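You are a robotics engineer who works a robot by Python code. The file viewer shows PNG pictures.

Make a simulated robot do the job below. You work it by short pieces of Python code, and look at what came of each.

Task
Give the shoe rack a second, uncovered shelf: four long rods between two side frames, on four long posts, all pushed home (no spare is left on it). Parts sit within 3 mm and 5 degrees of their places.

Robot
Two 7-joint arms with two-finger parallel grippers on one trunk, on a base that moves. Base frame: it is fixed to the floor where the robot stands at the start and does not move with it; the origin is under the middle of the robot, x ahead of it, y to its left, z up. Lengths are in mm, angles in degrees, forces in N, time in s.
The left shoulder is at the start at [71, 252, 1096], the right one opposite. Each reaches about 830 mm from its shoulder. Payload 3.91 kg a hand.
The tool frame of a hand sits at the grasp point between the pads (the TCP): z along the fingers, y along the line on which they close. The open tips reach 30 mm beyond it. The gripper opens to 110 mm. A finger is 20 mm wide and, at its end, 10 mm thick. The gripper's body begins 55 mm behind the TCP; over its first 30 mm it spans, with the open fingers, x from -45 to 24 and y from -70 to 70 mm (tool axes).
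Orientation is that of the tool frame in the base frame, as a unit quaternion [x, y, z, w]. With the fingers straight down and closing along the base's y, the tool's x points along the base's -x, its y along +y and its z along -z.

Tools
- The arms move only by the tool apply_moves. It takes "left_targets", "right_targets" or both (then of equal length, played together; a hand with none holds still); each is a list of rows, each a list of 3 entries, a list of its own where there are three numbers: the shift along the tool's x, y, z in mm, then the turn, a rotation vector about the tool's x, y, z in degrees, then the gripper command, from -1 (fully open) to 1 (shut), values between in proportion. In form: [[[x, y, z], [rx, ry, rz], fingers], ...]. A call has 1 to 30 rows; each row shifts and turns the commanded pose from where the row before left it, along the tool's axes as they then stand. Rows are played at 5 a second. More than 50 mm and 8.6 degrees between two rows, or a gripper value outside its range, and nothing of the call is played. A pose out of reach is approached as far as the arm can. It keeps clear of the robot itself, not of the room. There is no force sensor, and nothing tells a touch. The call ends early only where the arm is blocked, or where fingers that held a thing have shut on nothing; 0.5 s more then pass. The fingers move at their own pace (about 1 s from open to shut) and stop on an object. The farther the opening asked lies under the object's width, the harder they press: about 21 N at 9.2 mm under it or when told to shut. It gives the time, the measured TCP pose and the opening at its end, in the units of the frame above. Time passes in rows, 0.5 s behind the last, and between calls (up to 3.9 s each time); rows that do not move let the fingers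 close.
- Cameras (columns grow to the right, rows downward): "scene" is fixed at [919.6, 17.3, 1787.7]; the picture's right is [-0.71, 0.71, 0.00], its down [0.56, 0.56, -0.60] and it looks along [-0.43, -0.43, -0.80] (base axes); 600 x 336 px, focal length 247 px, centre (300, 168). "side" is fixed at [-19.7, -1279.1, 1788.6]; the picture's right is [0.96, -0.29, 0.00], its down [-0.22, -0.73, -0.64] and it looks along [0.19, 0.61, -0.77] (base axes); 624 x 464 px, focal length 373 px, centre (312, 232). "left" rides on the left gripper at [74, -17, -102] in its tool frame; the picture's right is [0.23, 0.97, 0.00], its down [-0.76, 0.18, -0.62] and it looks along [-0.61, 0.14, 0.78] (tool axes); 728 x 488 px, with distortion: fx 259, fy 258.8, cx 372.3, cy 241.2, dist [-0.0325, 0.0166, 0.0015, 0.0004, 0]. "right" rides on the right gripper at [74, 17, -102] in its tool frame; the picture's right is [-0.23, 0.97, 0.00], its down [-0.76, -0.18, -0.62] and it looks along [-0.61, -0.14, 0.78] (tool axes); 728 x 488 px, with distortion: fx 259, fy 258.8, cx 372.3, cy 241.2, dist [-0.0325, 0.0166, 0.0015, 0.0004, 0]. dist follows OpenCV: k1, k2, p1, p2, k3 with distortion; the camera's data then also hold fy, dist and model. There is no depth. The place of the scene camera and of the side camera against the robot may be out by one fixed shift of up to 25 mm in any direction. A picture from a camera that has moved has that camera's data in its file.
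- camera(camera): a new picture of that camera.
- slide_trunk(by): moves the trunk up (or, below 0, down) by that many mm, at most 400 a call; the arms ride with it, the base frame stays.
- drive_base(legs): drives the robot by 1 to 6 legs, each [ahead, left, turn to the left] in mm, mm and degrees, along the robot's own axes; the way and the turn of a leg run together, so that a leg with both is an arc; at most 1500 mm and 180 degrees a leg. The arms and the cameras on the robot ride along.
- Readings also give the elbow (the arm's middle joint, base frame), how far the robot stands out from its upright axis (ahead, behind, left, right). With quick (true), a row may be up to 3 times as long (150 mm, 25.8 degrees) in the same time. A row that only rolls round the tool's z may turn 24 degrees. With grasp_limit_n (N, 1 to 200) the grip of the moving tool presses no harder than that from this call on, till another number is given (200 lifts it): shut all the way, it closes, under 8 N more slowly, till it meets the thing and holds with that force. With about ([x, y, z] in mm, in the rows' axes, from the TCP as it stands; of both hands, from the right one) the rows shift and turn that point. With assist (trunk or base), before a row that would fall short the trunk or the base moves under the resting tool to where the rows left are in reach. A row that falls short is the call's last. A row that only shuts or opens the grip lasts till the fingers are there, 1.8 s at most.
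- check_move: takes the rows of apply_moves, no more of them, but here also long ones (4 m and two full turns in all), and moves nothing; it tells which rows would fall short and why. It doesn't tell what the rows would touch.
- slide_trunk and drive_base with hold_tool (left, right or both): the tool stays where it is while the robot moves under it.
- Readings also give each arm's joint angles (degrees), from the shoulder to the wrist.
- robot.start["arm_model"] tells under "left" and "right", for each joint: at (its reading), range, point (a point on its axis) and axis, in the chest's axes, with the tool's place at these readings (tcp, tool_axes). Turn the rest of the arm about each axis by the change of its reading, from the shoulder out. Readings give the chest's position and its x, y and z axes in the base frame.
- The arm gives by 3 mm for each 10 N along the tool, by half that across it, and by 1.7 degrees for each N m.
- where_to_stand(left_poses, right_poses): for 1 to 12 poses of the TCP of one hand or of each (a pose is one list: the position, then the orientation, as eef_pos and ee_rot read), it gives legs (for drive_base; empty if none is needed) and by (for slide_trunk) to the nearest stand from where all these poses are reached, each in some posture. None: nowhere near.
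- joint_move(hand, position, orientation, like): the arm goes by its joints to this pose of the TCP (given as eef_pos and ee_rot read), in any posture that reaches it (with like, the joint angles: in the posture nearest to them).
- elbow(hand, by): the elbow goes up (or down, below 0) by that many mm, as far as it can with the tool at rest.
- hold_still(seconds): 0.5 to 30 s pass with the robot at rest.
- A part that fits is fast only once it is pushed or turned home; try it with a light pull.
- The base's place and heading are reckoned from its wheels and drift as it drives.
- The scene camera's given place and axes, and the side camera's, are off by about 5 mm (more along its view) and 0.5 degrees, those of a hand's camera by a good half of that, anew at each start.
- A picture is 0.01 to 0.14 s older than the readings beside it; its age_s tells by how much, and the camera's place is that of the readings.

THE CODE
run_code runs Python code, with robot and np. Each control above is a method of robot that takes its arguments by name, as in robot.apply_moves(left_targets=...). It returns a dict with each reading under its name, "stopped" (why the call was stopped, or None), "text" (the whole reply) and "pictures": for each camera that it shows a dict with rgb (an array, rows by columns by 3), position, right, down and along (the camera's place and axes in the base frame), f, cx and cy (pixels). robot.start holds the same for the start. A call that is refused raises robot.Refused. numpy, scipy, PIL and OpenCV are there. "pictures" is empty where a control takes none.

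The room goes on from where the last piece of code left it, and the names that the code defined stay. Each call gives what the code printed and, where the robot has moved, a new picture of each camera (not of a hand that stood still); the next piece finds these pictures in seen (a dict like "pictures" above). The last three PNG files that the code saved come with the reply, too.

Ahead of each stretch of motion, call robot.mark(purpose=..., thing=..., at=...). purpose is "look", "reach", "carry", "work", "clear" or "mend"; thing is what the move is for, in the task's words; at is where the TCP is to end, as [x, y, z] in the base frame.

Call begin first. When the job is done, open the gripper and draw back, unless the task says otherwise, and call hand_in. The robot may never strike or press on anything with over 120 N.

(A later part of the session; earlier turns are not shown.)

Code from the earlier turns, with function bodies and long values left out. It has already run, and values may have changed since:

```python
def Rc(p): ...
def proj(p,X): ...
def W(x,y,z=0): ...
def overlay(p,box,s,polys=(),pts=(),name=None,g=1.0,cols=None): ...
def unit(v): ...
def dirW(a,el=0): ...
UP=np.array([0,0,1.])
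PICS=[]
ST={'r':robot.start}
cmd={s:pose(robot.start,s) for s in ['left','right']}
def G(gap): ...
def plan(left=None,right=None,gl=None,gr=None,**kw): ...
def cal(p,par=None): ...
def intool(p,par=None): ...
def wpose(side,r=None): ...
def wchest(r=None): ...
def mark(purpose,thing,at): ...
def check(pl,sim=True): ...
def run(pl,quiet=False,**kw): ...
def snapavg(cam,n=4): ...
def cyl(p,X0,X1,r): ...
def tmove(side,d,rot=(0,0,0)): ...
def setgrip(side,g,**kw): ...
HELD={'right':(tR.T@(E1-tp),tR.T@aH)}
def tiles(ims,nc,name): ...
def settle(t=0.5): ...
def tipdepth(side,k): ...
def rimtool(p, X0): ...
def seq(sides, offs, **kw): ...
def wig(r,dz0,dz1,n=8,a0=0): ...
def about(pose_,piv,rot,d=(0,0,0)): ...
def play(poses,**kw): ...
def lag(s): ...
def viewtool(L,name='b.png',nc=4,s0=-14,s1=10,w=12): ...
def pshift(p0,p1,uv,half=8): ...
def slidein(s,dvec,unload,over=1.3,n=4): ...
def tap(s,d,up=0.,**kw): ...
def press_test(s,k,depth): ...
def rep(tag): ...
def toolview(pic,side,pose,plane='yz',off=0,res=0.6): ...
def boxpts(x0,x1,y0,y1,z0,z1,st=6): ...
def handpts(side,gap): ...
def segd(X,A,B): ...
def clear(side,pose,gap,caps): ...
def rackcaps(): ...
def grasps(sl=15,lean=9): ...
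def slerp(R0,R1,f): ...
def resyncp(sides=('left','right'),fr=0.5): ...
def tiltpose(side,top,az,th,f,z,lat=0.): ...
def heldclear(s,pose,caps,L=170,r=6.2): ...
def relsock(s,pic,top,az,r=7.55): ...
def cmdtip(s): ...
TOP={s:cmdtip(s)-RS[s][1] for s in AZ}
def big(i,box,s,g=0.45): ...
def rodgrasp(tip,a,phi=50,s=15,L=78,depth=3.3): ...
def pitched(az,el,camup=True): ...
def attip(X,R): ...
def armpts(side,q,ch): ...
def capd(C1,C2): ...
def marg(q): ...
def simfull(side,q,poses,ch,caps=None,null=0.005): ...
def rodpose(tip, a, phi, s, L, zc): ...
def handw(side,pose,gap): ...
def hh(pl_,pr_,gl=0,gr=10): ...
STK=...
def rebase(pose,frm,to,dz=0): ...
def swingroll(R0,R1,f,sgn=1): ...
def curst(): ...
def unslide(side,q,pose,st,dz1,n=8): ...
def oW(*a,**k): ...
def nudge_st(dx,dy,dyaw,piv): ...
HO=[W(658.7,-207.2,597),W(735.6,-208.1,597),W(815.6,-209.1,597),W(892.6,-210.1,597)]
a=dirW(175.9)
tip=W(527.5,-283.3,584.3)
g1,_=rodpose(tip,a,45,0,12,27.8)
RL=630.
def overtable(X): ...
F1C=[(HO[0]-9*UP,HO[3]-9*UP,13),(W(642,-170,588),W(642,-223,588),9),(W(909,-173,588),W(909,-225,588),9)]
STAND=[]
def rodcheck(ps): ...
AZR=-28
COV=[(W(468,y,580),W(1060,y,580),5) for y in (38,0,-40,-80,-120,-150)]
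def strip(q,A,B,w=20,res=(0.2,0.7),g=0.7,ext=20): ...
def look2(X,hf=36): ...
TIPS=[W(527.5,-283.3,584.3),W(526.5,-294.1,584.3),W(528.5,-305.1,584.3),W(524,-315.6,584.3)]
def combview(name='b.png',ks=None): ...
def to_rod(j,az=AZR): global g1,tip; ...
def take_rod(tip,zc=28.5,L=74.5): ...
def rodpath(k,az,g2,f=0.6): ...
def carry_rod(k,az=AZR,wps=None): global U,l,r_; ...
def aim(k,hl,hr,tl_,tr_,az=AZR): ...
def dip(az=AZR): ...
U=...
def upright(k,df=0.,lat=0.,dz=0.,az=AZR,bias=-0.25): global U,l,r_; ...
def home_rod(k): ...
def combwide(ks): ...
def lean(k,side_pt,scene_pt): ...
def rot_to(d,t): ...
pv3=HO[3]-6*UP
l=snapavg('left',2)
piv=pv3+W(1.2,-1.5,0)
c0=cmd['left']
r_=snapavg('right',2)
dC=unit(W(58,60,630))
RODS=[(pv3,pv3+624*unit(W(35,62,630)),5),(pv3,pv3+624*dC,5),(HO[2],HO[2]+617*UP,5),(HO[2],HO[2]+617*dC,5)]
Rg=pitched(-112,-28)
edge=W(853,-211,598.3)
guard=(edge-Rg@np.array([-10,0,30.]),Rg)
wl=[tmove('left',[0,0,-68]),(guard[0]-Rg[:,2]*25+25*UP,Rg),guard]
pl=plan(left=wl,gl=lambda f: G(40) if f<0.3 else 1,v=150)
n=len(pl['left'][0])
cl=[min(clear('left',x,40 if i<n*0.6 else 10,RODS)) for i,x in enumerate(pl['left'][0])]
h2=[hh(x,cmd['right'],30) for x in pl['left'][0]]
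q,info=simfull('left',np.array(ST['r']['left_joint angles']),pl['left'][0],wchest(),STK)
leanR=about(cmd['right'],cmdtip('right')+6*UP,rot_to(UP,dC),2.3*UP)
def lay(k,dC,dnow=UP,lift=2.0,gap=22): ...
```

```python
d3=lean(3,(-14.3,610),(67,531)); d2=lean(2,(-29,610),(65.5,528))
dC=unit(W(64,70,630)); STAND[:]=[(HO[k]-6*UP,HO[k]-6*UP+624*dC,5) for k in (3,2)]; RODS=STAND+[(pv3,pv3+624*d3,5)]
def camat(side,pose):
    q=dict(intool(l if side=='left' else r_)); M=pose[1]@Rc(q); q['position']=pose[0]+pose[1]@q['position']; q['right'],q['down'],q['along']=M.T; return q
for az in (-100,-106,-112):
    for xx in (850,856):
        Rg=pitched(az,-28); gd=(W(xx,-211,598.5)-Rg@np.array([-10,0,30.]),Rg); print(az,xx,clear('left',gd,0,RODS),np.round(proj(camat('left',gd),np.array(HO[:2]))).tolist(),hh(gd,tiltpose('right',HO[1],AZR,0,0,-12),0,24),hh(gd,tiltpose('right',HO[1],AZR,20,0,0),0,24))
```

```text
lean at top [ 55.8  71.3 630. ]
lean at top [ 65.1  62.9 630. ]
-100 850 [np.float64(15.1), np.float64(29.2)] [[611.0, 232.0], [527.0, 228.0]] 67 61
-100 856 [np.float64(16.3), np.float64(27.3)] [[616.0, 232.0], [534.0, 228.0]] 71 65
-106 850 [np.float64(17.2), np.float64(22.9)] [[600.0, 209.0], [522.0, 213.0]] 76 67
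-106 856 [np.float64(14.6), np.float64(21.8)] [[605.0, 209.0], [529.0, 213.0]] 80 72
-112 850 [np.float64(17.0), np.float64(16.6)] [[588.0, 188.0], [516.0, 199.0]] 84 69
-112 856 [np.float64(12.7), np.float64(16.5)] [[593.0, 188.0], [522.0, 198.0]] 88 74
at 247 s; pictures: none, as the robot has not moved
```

```python
Rg=pitched(-106,-28); guard=(W(851,-211,599.2)-Rg@np.array([-10,0,30.]),Rg)
def rod_approach(tipw):
    global g1,tip
    tip=tipw; g1,_=rodpose(tip,a,45,0,12,27.8); p1=(g1[0]-g1[1][:,2]*12,g1[1])
    c=cmd['right']; back=c[1]@np.array([-0.1,0,-1.]); w0=(c[0]+back*54,c[1]); w1=(p1[0]-g1[1][:,2]*30+W(6,0,14),g1[1])
    return [w0,w1,p1]
plR=plan(right=rod_approach(TIPS[2]+W(0,-2,0)),gr=lambda f:G(28) if f<0.45 else G(16),v=190,w=36); n=len(plR['right'][0])
c=cmd['left']; wl=[(c[0]+c[1]@np.array([0,-4,-75]),c[1]),(guard[0]-Rg[:,2]*55+25*UP,Rg),guard]
plL=plan(left=wl,gl=lambda f: G(44) if f<0.33 else 1,v=150,n=n)
pl={**plR,**plL}; ok=check(pl,True)
cl=[min(clear('left',x,44 if i<n*0.55 else 5,RODS)) for i,x in enumerate(pl['left'][0])]; cr=[min(clear('right',x,28,RODS+F1C)) for x in pl['right'][0]]
h2=[hh(x,y,30,28) for x,y in zip(pl['left'][0],pl['right'][0])]; hz=[overtable(handw('right',x,26)) for x in pl['right'][0]]; print(np.array(cl),np.array(cr),h2,hz)
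iL=simfull('left',np.array(ST['r']['left_joint angles']),pl['left'][0],wchest(),STK)[1]; iR=simfull('right',np.array(ST['r']['right_joint angles']),pl['right'][0],wchest(),STK+COV)[1]; print(iL,iR)
print([min(clear('left',x,0,STK)) for x in pl['left'][0][-5:]])
def rodcheckpic():
    r_=snapavg('right',2); overlay(cal(r_),(290,120,430,260),5,cyl(cal(r_),tip,tip-300*a,4.95),g=0.8,name='a.png')
if ok and min(cl)>6 and min(cr)>6 and min(h2)>25 and iL['c']>20 and iR['c']>15 and min(hz[:-2])>595:
    mark('reach','long rod',g1[0]); run(pl); rodcheckpic(); combwide((3,2))
```

```text
sim right 4 [ 707. -197.  680.] q [ 37.   5.  -9. 126.   9. -72. -28.] err 0.0 elbow [410. 101. 639.]
   sim right 8 [ 621. -231.  662.] q [ 39.  14. -10. 127.  -2. -86. -34.] err 0.0 elbow [368.  64. 649.]
   sim right 12 [ 546. -271.  627.] q [ 38.  23. -11. 120. -12. -87. -38.] err 0.0 elbow [325.  43. 663.]
   sim right 13 [ 542. -280.  612.] q [ 38.  23. -11. 117. -12. -84. -38.] err 0.0 elbow [323.  43. 664.]
   sim left 4 [ 921. -137.  790.] q [ 134.   37. -121.  109.  -29.  -17.  -58.] err 0.0 elbow [1143.  258.  991.]
   sim left 8 [ 884. -142.  705.] q [ 131.   25. -128.  106.  -20.  -30.  -61.] err 0.0 elbow [1108.  200.  971.]
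   sim left 12 [ 859. -182.  631.] q [ 121.   14. -127.   90.  -20.  -29.  -60.] err 0.0 elbow [1063.  158.  915.]
   sim left 13 [ 857. -190.  622.] q [ 119.   13. -127.   86.  -21.  -28.  -59.] err 0.0 elbow [1057.  155.  906.]
check: 14 rows; every row is in reach
[ 9.9 11.  12.5 17.4 16.5 13.3 12.  11.5 21.9 26.1 25.7 20.1 15.6 15.9] [ 7.5 22.5 38.1 54.6 47.7 39.2 32.9 29.9 30.1 36.8 53.9 71.6 66.2 62.7] [111, 126, 155, 173, 178, 181, 185, 191, 198, 206, 212, 213, 212, 211] [614, 630, 637, 643, 647, 640, 634, 629, 623, 619, 615, 611, 590, 579]
{'m': 18, 'e': np.float64(0.0), 'c': 42, 's6': 12, 'dq': 6} {'m': 17, 'e': np.float64(0.0), 'c': 25, 's6': 53, 'dq': 7}
[np.float64(49.8), np.float64(40.7), np.float64(38.1), np.float64(40.4), np.float64(43.7)]
t 250.4 stopped: None | base [581.5 352.3] -58.3 chest [620.1 283.9 983.6] trunk [-231.0, 283.0]
  left room [ 857.5 -188.6  622. ] off cmd [ 0.5  1.4 -0.1] [0.09, 0.3, 0.18] gap 10.7 q [ 119   13 -127   87  -21  -28  -58] elbow [1058.  157.  905.]
  right room [ 540.8 -281.3  609.9] off cmd [-1.7 -1.4 -2.6] [-0.25, 0.29, 0.17] gap 15.9 q [ 37  23 -11 116 -12 -82 -38] elbow [326.  47. 663.]
pic right 249
pic side 250
pic scene 251
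at 250 s; pictures: scene, right, left, side, a.png, b.png
```

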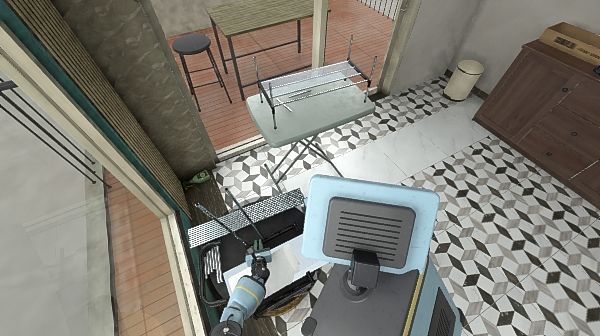

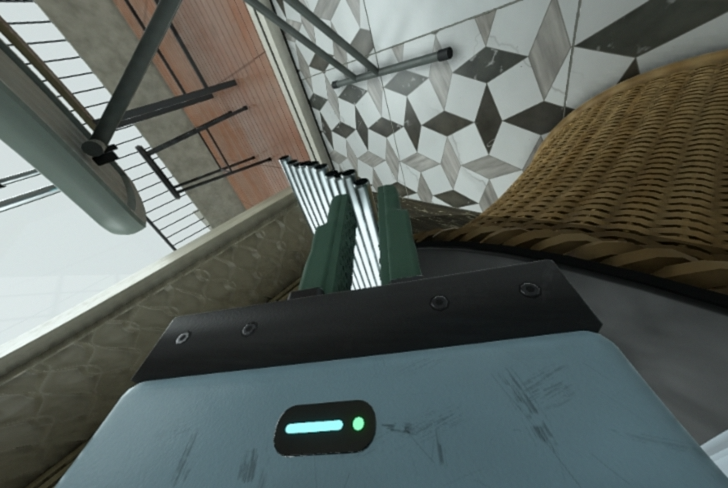

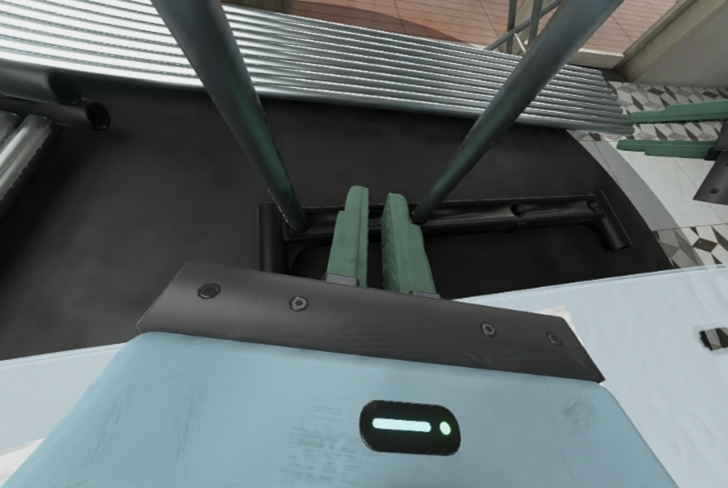

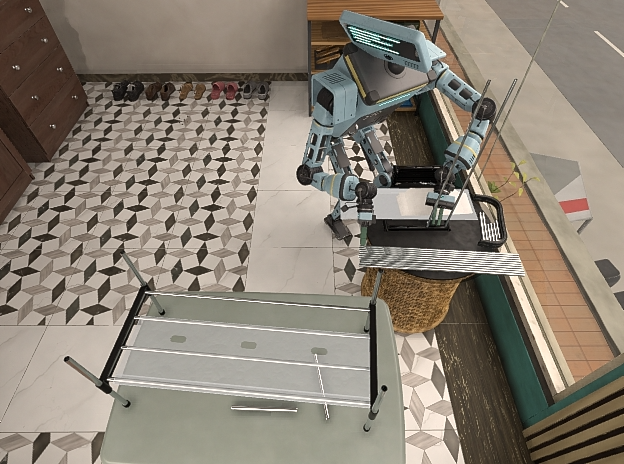

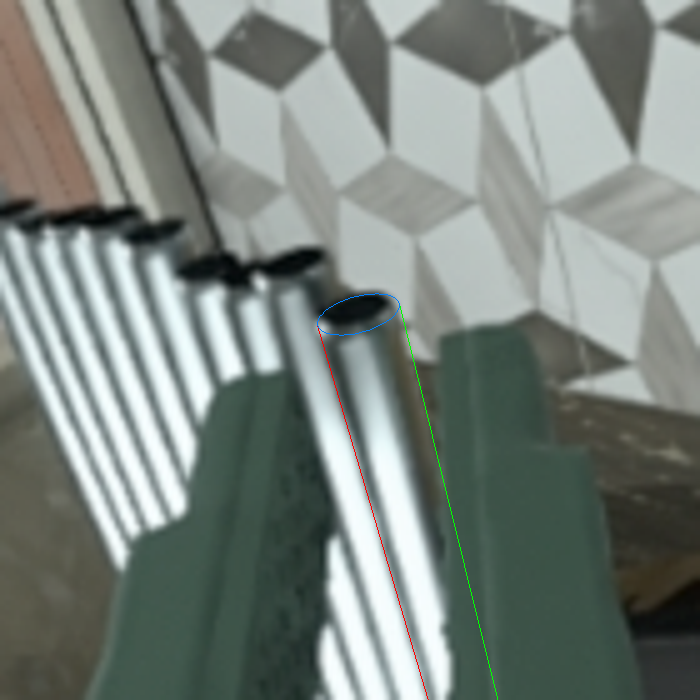

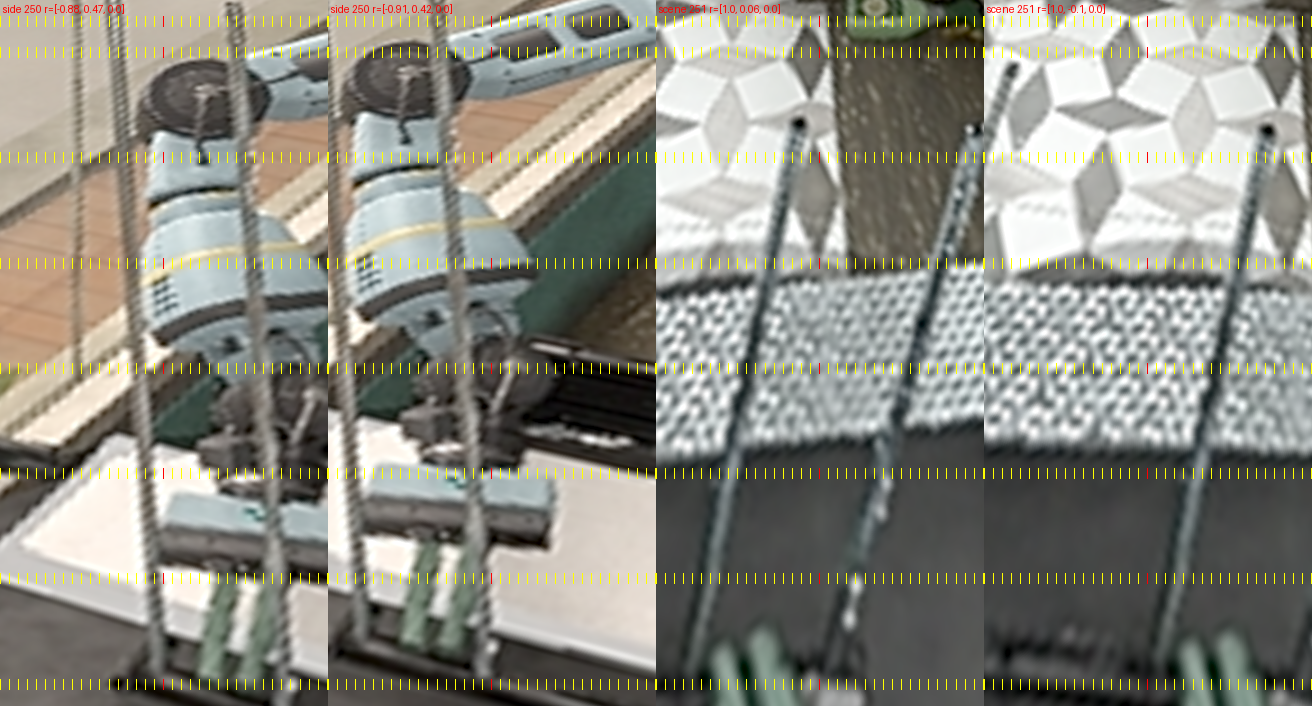

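```python
d3=lean(3,(-24.5,610),(86.5,526)); d2=lean(2,(-28.5,610),(66,526))
cmd['right']=(cmd['right'][0]+W(-1,-0.7,-1.6),cmd['right'][1])
take_rod(tip+W(0,-0.3,0)); carry_rod(1); combwide((3,2))
```

```text
lean at top [ 72.1  75.2 630. ]
lean at top [ 65.4  64.7 630. ]
check: 2 rows; every row is in reach
t 252.2 stopped: None | base [581.5 352.3] -58.3 chest [620.  283.8 983.6] trunk [-231.0, 283.0]
  left room [ 856.  -188.4  623.2] off cmd [-1.   1.6  1.1] [-0.09, 0.31, 0.01] gap 0.0 q [ 119   13 -127   87  -21  -28  -58] elbow [1054.  155.  909.]
  right room [ 541.9 -288.4  604.3] off cmd [-0.  -0.3 -0.2] [-0.2, 0.16, 0.17] gap 9.2 q [ 38  23 -11 114 -12 -81 -38] elbow [325.  43. 666.]
check: 5 rows; every row is in reach
check: 4 rows; every row is in reach
t 256.0 stopped: None | base [581.5 352.3] -58.3 chest [620.  283.8 983.6] trunk [-231.0, 283.0]
  left room [ 856.  -188.4  623.2] off cmd [-1.   1.6  1.1] [-0.02, 0.3, 0.08] gap 0.0 q [ 119   13 -127   87  -21  -28  -58] elbow [1057.  154.  909.]
  right room [ 512.6 -295.6  597.5] off cmd [0.2 0.7 1.9] [-0.06, 0.19, -0.12] gap 8.8 q [  47   21  -15  104  -22 -100  -38] elbow [364.  11. 671.]
check: 14 rows; every row is in reach
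hand z, rod z, hand clr, left clr, rod-rod, top
[[ 603  623  642  631  625  636  647  656  663  667  672  678  672  659]
 [ 600  618  631  642  648  654  649  629  626  625  626  627  618  606]
 [  78   80   80   86   96   90   85   78   70   70   72   76   50   41]
 [ 107  109  128  151  155  166  178  185  182  161  133  103   82   77]
 [ 109  107  106  106  107  109  111  110  106   98   88   75   60   53]
 [1050 1055 1056 1052 1042 1026 1008  991  974  959  941  920  915  925]
 [-344 -337 -331 -326 -323 -321 -319 -316 -313 -308 -304 -301 -303 -309]
 [ 623  693  761  828  893  956 1014 1066 1110 1148 1180 1207 1210 1198]]
{'m': 10, 'e': np.float64(0.0), 'c': 14, 's6': 86, 'dq': 5}
Traceback (most recent call last):
  File "code143", line 3, in <module>
    take_rod(tip+W(0,-0.3,0)); carry_rod(1); combwide((3,2))
                               ~~~~~~~~~^^^
  File "code126", line 20, in carry_rod
    assert ok and info['c']>15 and rr>20 and hc>18
           ^^^^^^^^^^^^^^^^^^^^^^^^^^^^^^^^^^^^^^^
AssertionError
at 256 s; pictures: scene, right, left, side
```

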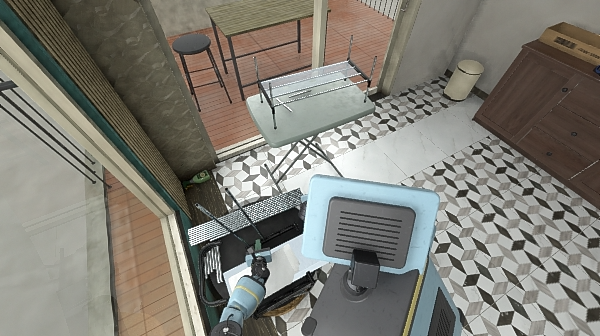

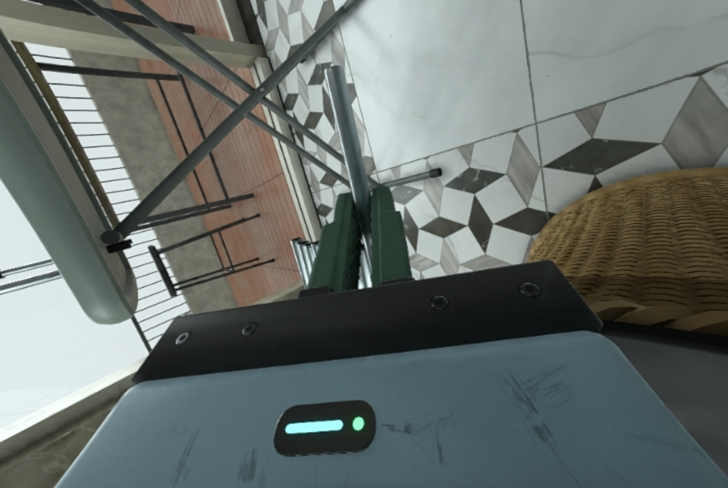

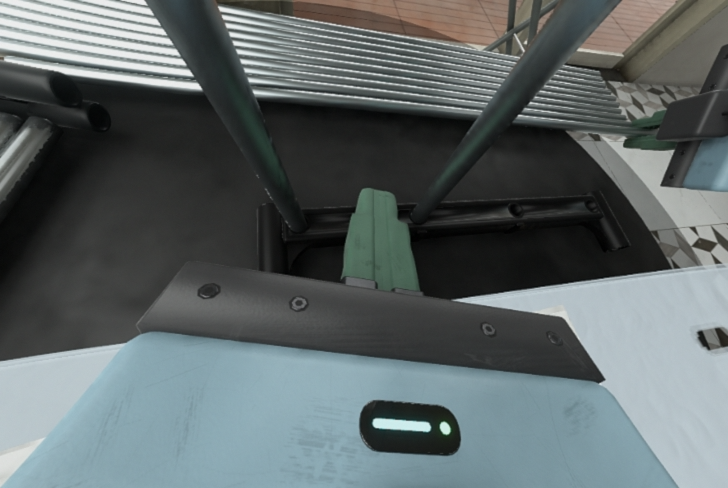

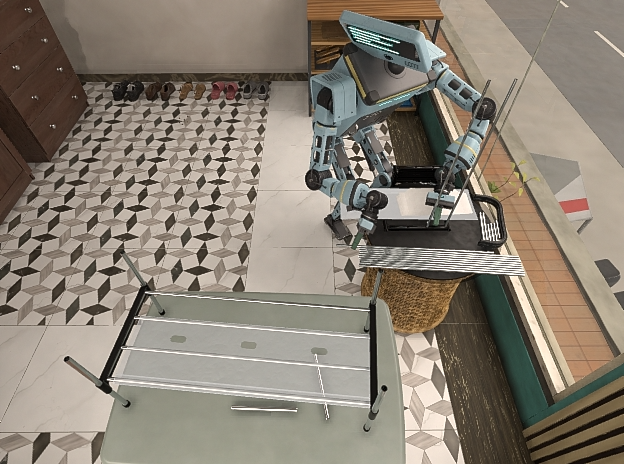

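```python
def carry_rod(k,az=AZR,wps=None):
    global l,r_,U
    pl=plan(right=wps or rodpath(k,az,cmd['right']),v=170,w=32); ok=check(pl,False); rodcheck(pl['right'][0])
    q,info=simfull('right',np.array(ST['r']['right_joint angles']),pl['right'][0],wchest(),STK+COV); print(info)
    tt,d=HELD['right']; rr=min(segd(x[0]+(tt-np.outer(np.linspace(0,RL,100),d))@x[1].T,A,B).min()-10 for x in pl['right'][0] for A,B,_ in STAND)
    hc=min(min(clear('right',x,10,F1C+STK+STAND)) for x in pl['right'][0])
    assert ok and info['c']>9 and rr>20 and hc>18
    mark('carry','long rod',pl['right'][0][-1][0]); run(pl); settle(0.7); l,r_,U=look2(HO[k])
HO[1]=HO[1]+W(0,0,0); carry_rod(1); combwide((3,2))
```

```text
check: 14 rows; every row is in reach
hand z, rod z, hand clr, left clr, rod-rod, top
[[ 603  623  642  631  625  636  647  656  663  667  672  678  672  659]
 [ 600  618  631  642  648  654  649  629  626  625  626  627  618  606]
 [  78   80   80   86   96   90   85   78   70   70   72   76   50   41]
 [ 107  109  128  151  155  166  178  185  182  161  133  103   82   77]
 [ 109  107  106  106  107  109  111  110  106   98   88   75   60   53]
 [1050 1055 1056 1052 1042 1026 1008  991  974  959  941  920  915  925]
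 [-344 -337 -331 -326 -323 -321 -319 -316 -313 -308 -304 -301 -303 -309]
 [ 623  693  761  828  893  956 1014 1066 1110 1148 1180 1207 1210 1198]]
{'m': 10, 'e': np.float64(0.0), 'c': 14, 's6': 86, 'dq': 5}
t 259.3 stopped: None | base [581.6 352.2] -58.3 chest [620.  283.9 983.8] trunk [-231.0, 283.0]
  left room [ 855.9 -188.2  623. ] off cmd [-1.1  1.8  0.9] [0.0, 0.31, 0.08] gap 0.0 q [ 119   13 -127   87  -21  -28  -58] elbow [1057.  154.  909.]
  right room [ 747.2 -213.3  685.1] off cmd [ 1.   0.4 -1.6] [-0.11, 0.24, 0.17] gap 8.7 q [ 48 -10   2 117  15 -86 -30] elbow [509.  92. 655.]
pic left 252
pic right 253
pic side 254
pic scene 255
at 260 s; pictures: scene, right, side, a.png, b.png
```

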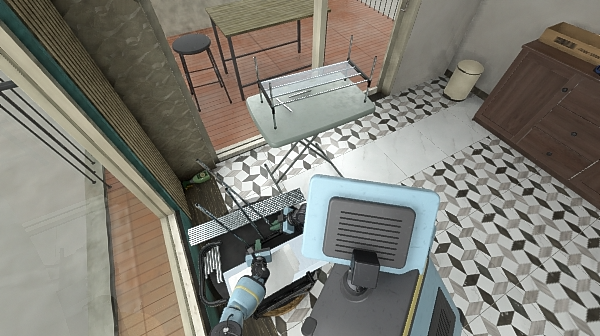

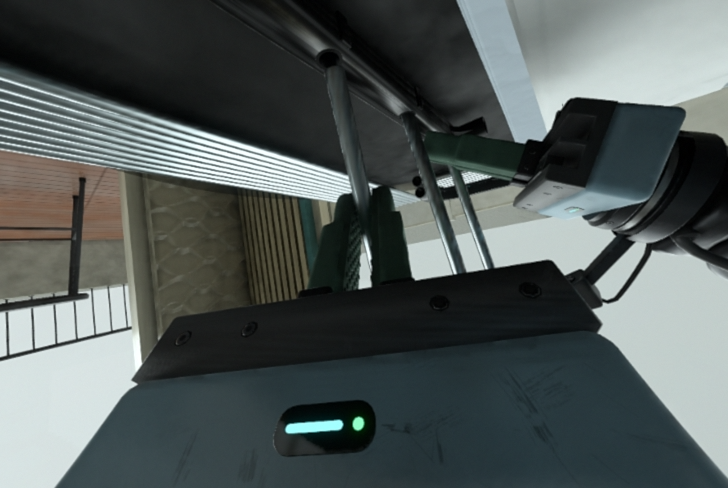

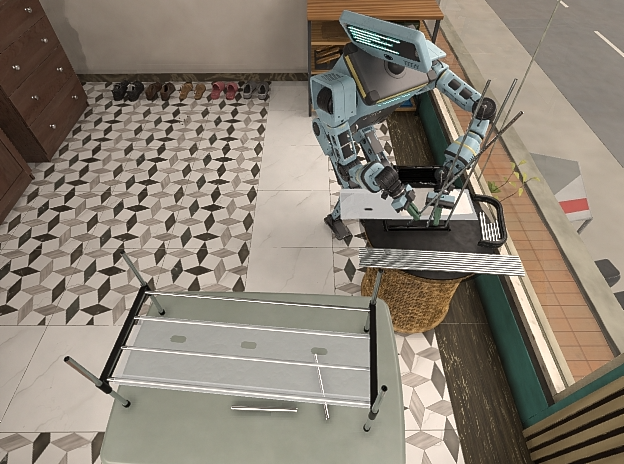

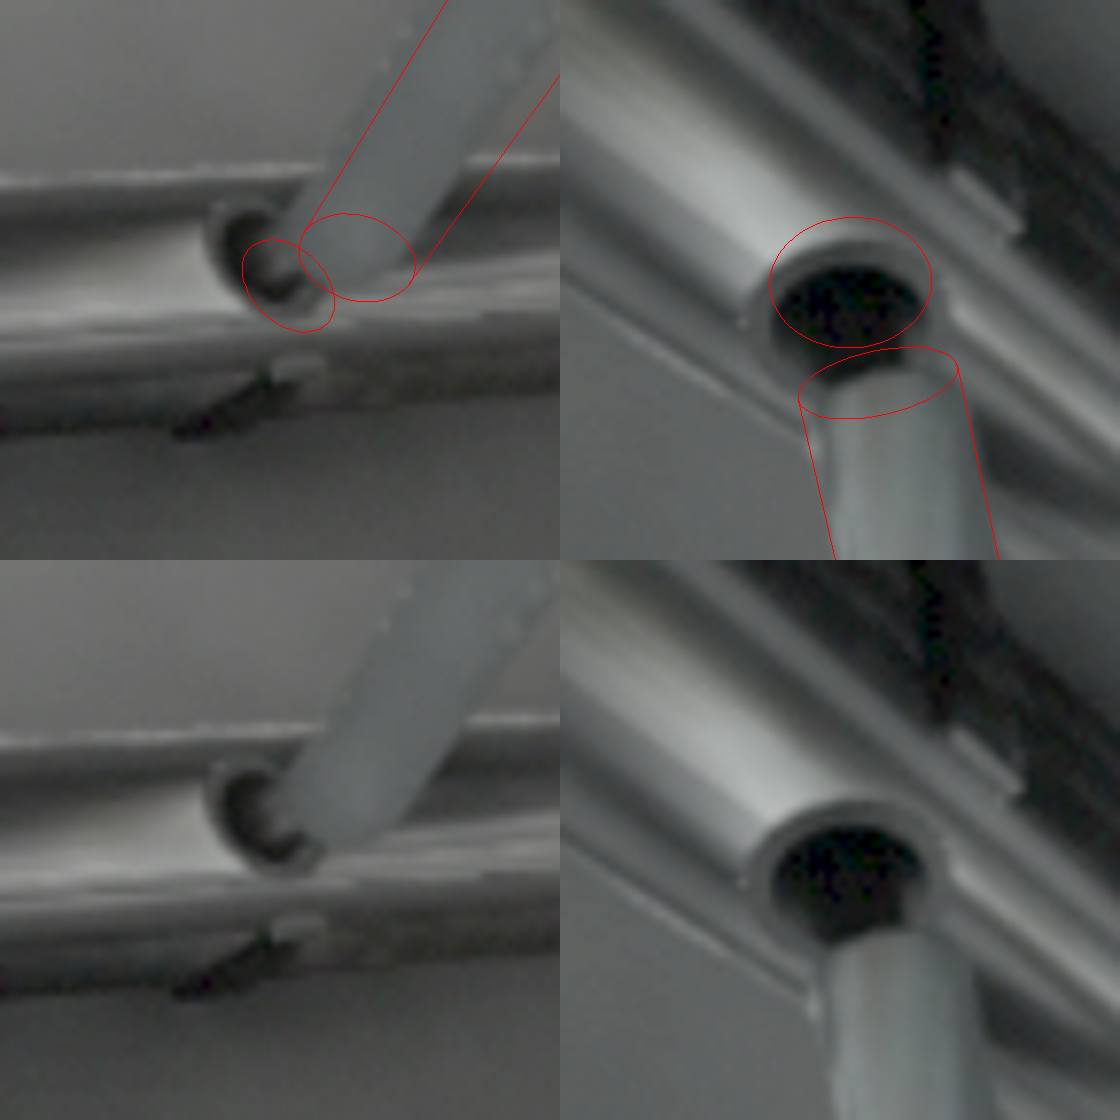

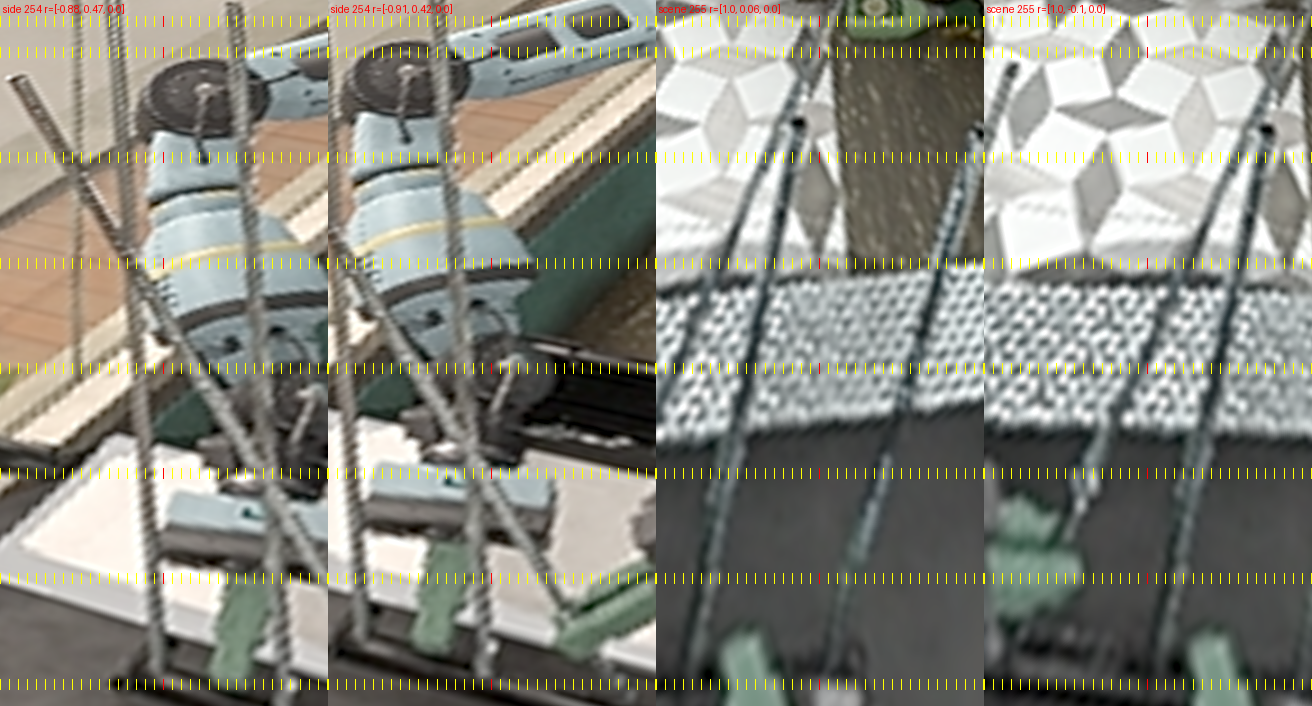

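```python
t,e=aim(1,(267,259),(847,329),(332,247),(889,402))
if e<1.0 and abs(t[2]-8)<2.5:
    dip(); l,r_,U=look2(HO[1])
```

```text
[ 737.4 -210.6  597.4] [0.2, 0.2] [ 737.1 -208.   604.3] [0.2, 0.2] f,lat,z [-1.51, -2.15, 6.88] model tip [ 735.1 -206.9  604.7]
t 261.1 stopped: None | base [581.5 352.3] -58.3 chest [620.  283.8 983.8] trunk [-231.0, 283.0]
  left room [ 855.9 -188.2  623. ] off cmd [-1.1  1.8  0.9] [0.0, 0.31, 0.08] gap 0.0 q [ 119   13 -127   87  -21  -28  -58] elbow [1057.  154.  909.]
  right room [ 745.3 -214.5  677.9] off cmd [-0.3  1.4 -1.5] [-0.01, 0.38, 0.34] gap 8.7 q [ 47 -10   2 116  16 -84 -31] elbow [505.  93. 655.]
pic left 256
pic right 257
at 261 s; pictures: scene, right, side, a.png
```

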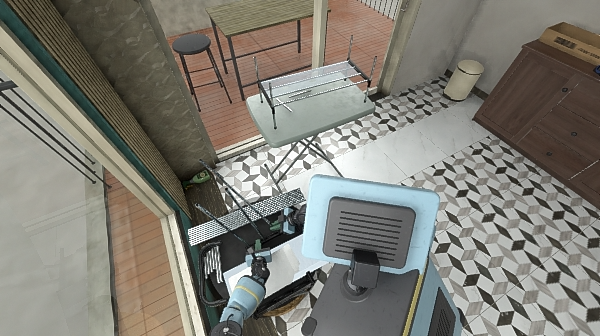

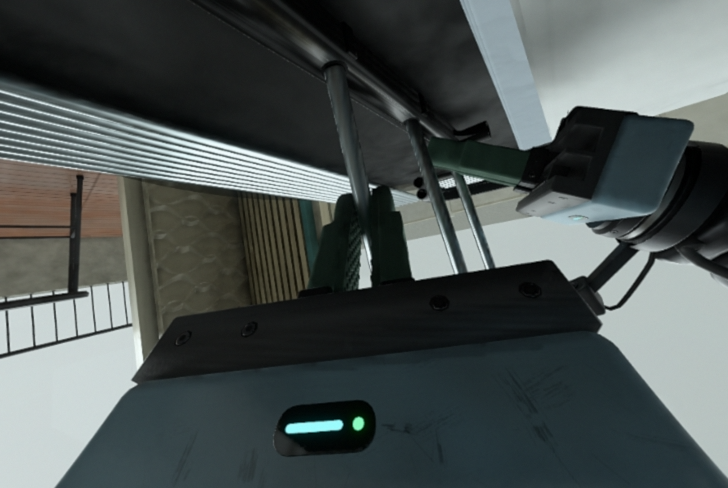

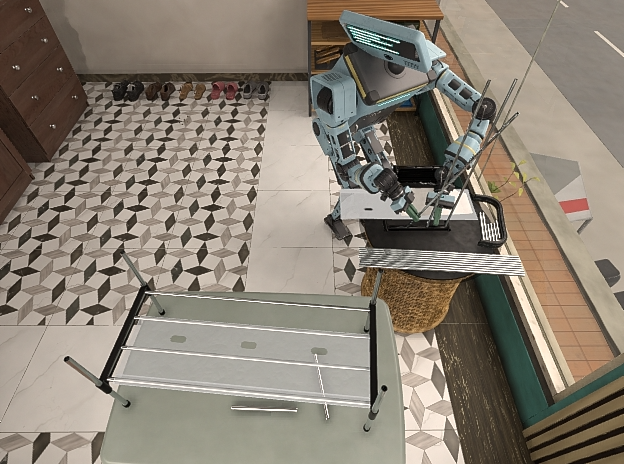

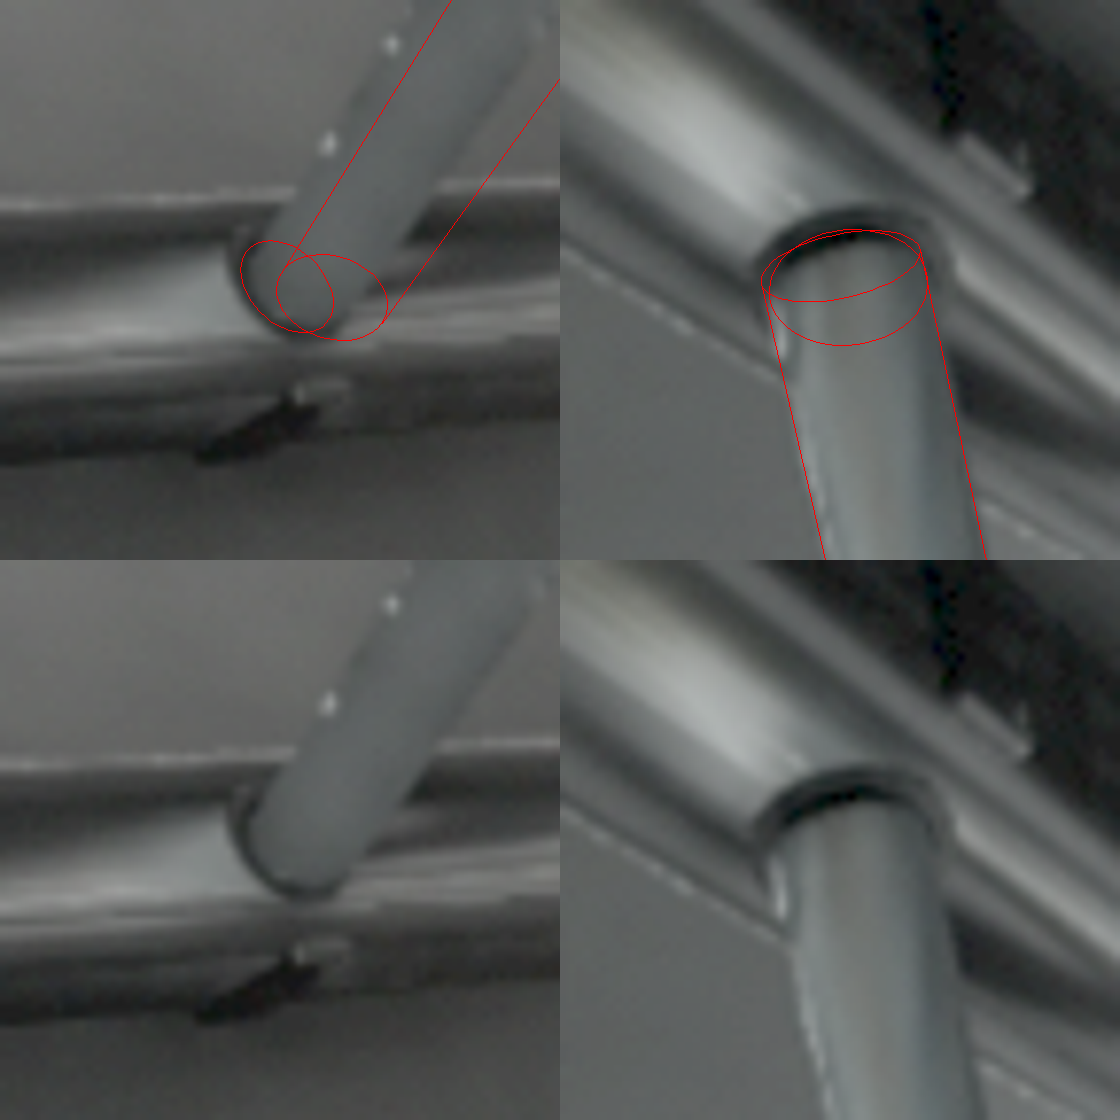

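```python
def upright(k,df=0.,lat=0.,dz=0.,az=AZR):
    s='right'; lag0=lag(s)
    play({s:[tiltpose(s,TOP[s],az,th,f+df,z+dz,lat) for th,f,z in [(17,0.5,-0.8),(13,0.6,-1.3),(8,0.6,-2.1),(4,0.5,-3.0),(1.5,0.3,-4.3),(1,0.2,-6)]]})
    r0=snapavg(s,2); L1=lag(s)-lag0; print('lag',L1); ims=[r0]; sank=0
    if L1<2.8:
        z0=wpose(s)[0][2]; lag0=lag(s); seq([s],[-4*UP,-7.5*UP,-10.5*UP],quiet=True); L0=lag(s)-lag0; sank=z0-wpose(s)[0][2]; print('lag',L0,'sank',sank); ims.append(snapavg(s,2))
    viewtool(ims,'a.png',s0=-6,s1=20,w=12,nc=2); return sank,10.5-sank
sank,L0=upright(1,0.5,0.1)
if sank>5.5:
    lay(1,unit(W(55,58,630)),dnow=unit(UP+0.017*dirW(AZR)),lift=L0-0.3); settle(0.5); STAND.append((HO[1]-6*UP,HO[1]-6*UP+624*dC,5))
def combwide(ks):
    sd,sc=snapavg('side',1),snapavg('scene',1)
    tiles([strip(cal(p),HO[k]-13*UP,HO[k]+617*UP,w=100,res=(0.6,1.2)) for p in (sd,sc) for k in ks],len(ks),'b.png')
combwide((3,2,1))
```

```text
t 262.6 stopped: None | base [581.5 352.3] -58.3 chest [620.  283.8 983.8] trunk [-231.0, 283.0]
  left room [ 856.  -188.2  622.9] off cmd [-1.   1.8  0.8] [0.0, 0.31, 0.08] gap 0.0 q [ 119   13 -127   87  -21  -28  -58] elbow [1057.  154.  909.]
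  right room [ 723.6 -204.2  672.6] off cmd [ 0.2 -0.  -1.2] [-0.3, 0.08, 0.04] gap 8.7 q [ 35  -8   7 119  34 -63 -42] elbow [463. 147. 639.]
pic right 258
lag 0.28336543287832683
lag 2.86271487374313 sank 7.63728512625687
pic right 259
[606, 606, 605, 605] 66
t 265.3 stopped: None | base [581.5 352.3] -58.3 chest [620.1 283.8 983.2] trunk [-231.0, 283.0]
  left room [ 857.2 -187.6  622.9] off cmd [0.2 2.4 0.8] [0.01, 0.32, 0.08] gap 0.0 q [ 119   13 -127   87  -21  -28  -58] elbow [1059.  155.  908.]
  right room [ 729.3 -196.   664.2] off cmd [ 0.7  0.9 -1.4] [-0.17, 0.23, 0.11] gap 21.8 q [ 33  -9   4 119  29 -59 -46] elbow [457. 160. 643.]
pic side 260
pic scene 261
at 266 s; pictures: scene, right, side, a.png, b.png
```

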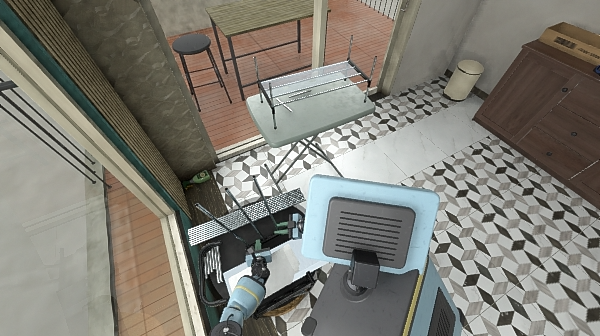

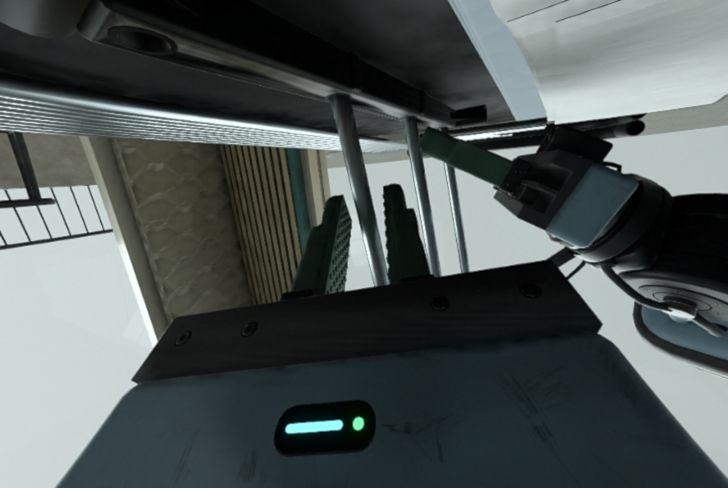

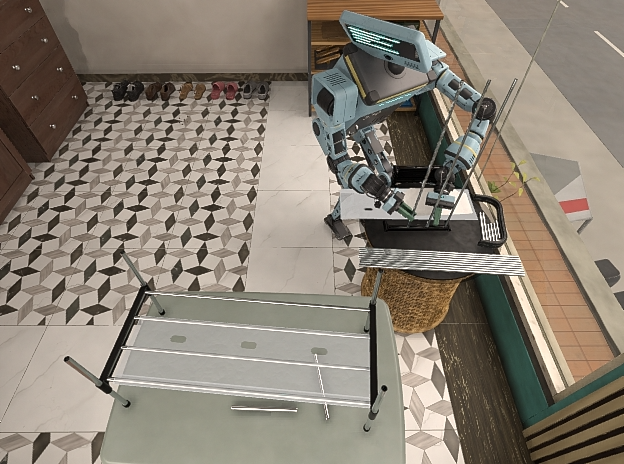

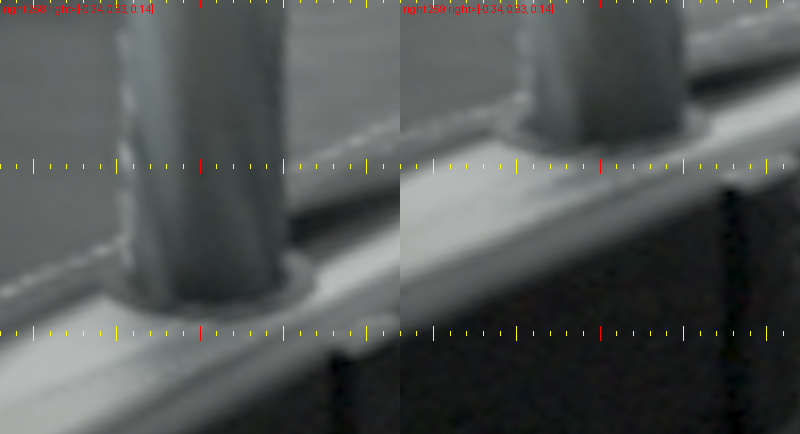

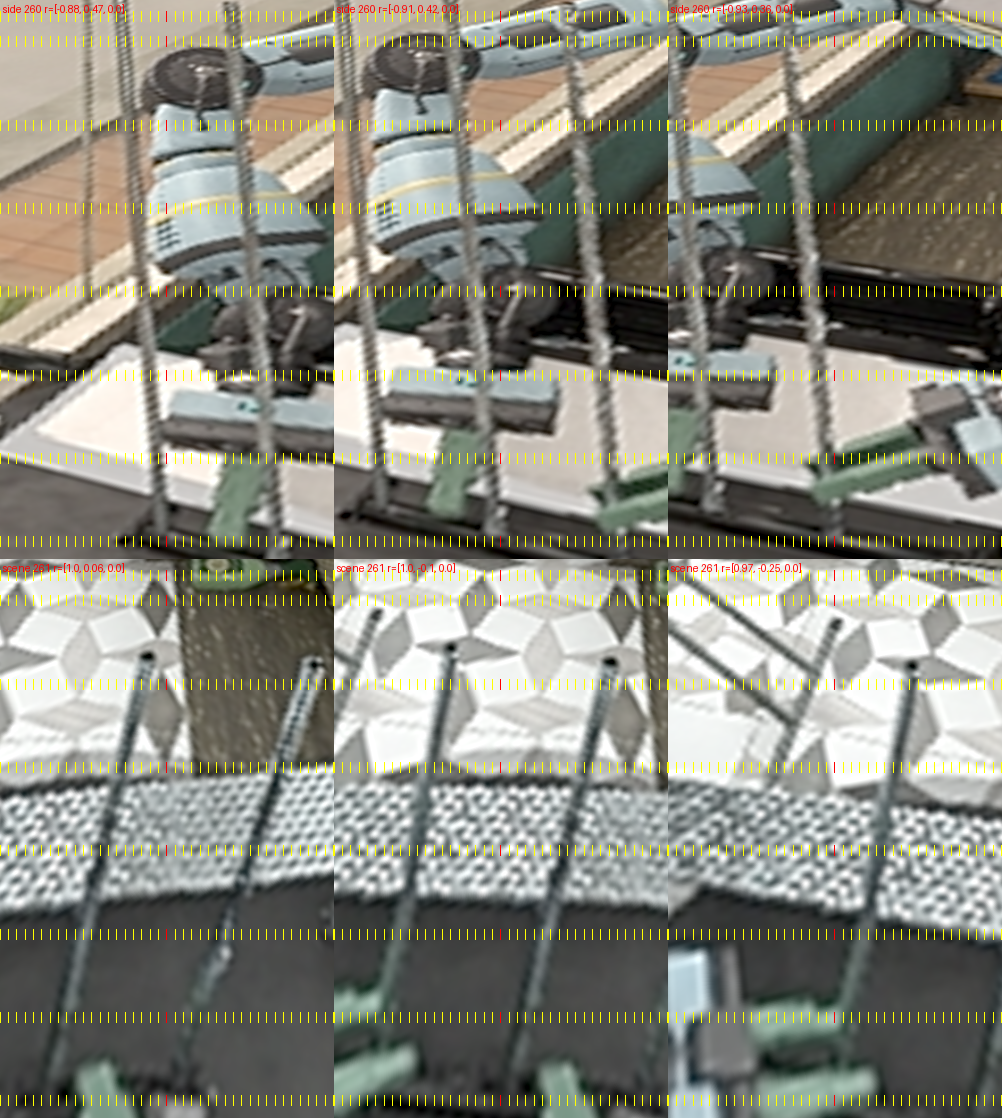

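```python
pl=plan(right=rod_approach(TIPS[3]+W(0,-2,0)),gr=lambda f:G(28) if f<0.45 else G(16),v=190,w=36); ok=check(pl,True)
cr=[min(clear('right',x,28,STAND+F1C)) for x in pl['right'][0]]; hz=[overtable(handw('right',x,26)) for x in pl['right'][0]]; iR=simfull('right',np.array(ST['r']['right_joint angles']),pl['right'][0],wchest(),STK+COV)[1]; print(np.array(cr),hz,iR)
if ok and min(cr)>5 and iR['c']>9 and min(hz[:-2])>595:
    mark('reach','long rod',g1[0]); run(pl); rodcheckpic(); combwide((3,2,1))
```

```text
sim right 4 [ 647. -200.  679.] q [ 32.  -2.   6. 132.  17. -76. -44.] err 0.0 elbow [422. 144. 637.]
   sim right 8 [ 592. -238.  662.] q [ 36.   6.   2. 129.  -2. -85. -48.] err 0.0 elbow [396. 102. 639.]
   sim right 12 [ 541. -281.  627.] q [ 37.  13.  -2. 119. -16. -83. -51.] err 0.0 elbow [369.  73. 646.]
   sim right 13 [ 538. -290.  612.] q [ 37.  13.  -2. 115. -15. -80. -50.] err 0.0 elbow [366.  72. 647.]
check: 14 rows; every row is in reach
[ 6.1 26.  36.1 45.  46.3 39.1 37.3 39.2 43.3 53.9 69.5 76.5 70.2 67.8] [614, 629, 637, 643, 646, 640, 634, 628, 623, 619, 615, 611, 599, 593] {'m': 12, 'e': np.float64(0.0), 'c': 23, 's6': 62, 'dq': 6}
t 269.1 stopped: None | base [581.5 352.3] -58.3 chest [620.1 283.8 983.5] trunk [-231.0, 283.0]
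  left room [ 857.5 -187.8  623.1] off cmd [0.5 2.3 1. ] [-0.01, 0.3, 0.11] gap 0.0 q [ 119   13 -127   87  -21  -28  -58] elbow [1059.  155.  908.]
  right room [ 537.  -290.4  613. ] off cmd [-1.  -0.1  0.6] [-0.02, 0.2, 0.19] gap 15.9 q [ 37  13  -2 116 -15 -80 -50] elbow [366.  72. 647.]
pic right 262
pic side 263
pic scene 264
at 269 s; pictures: scene, right, side, a.png, b.png
```

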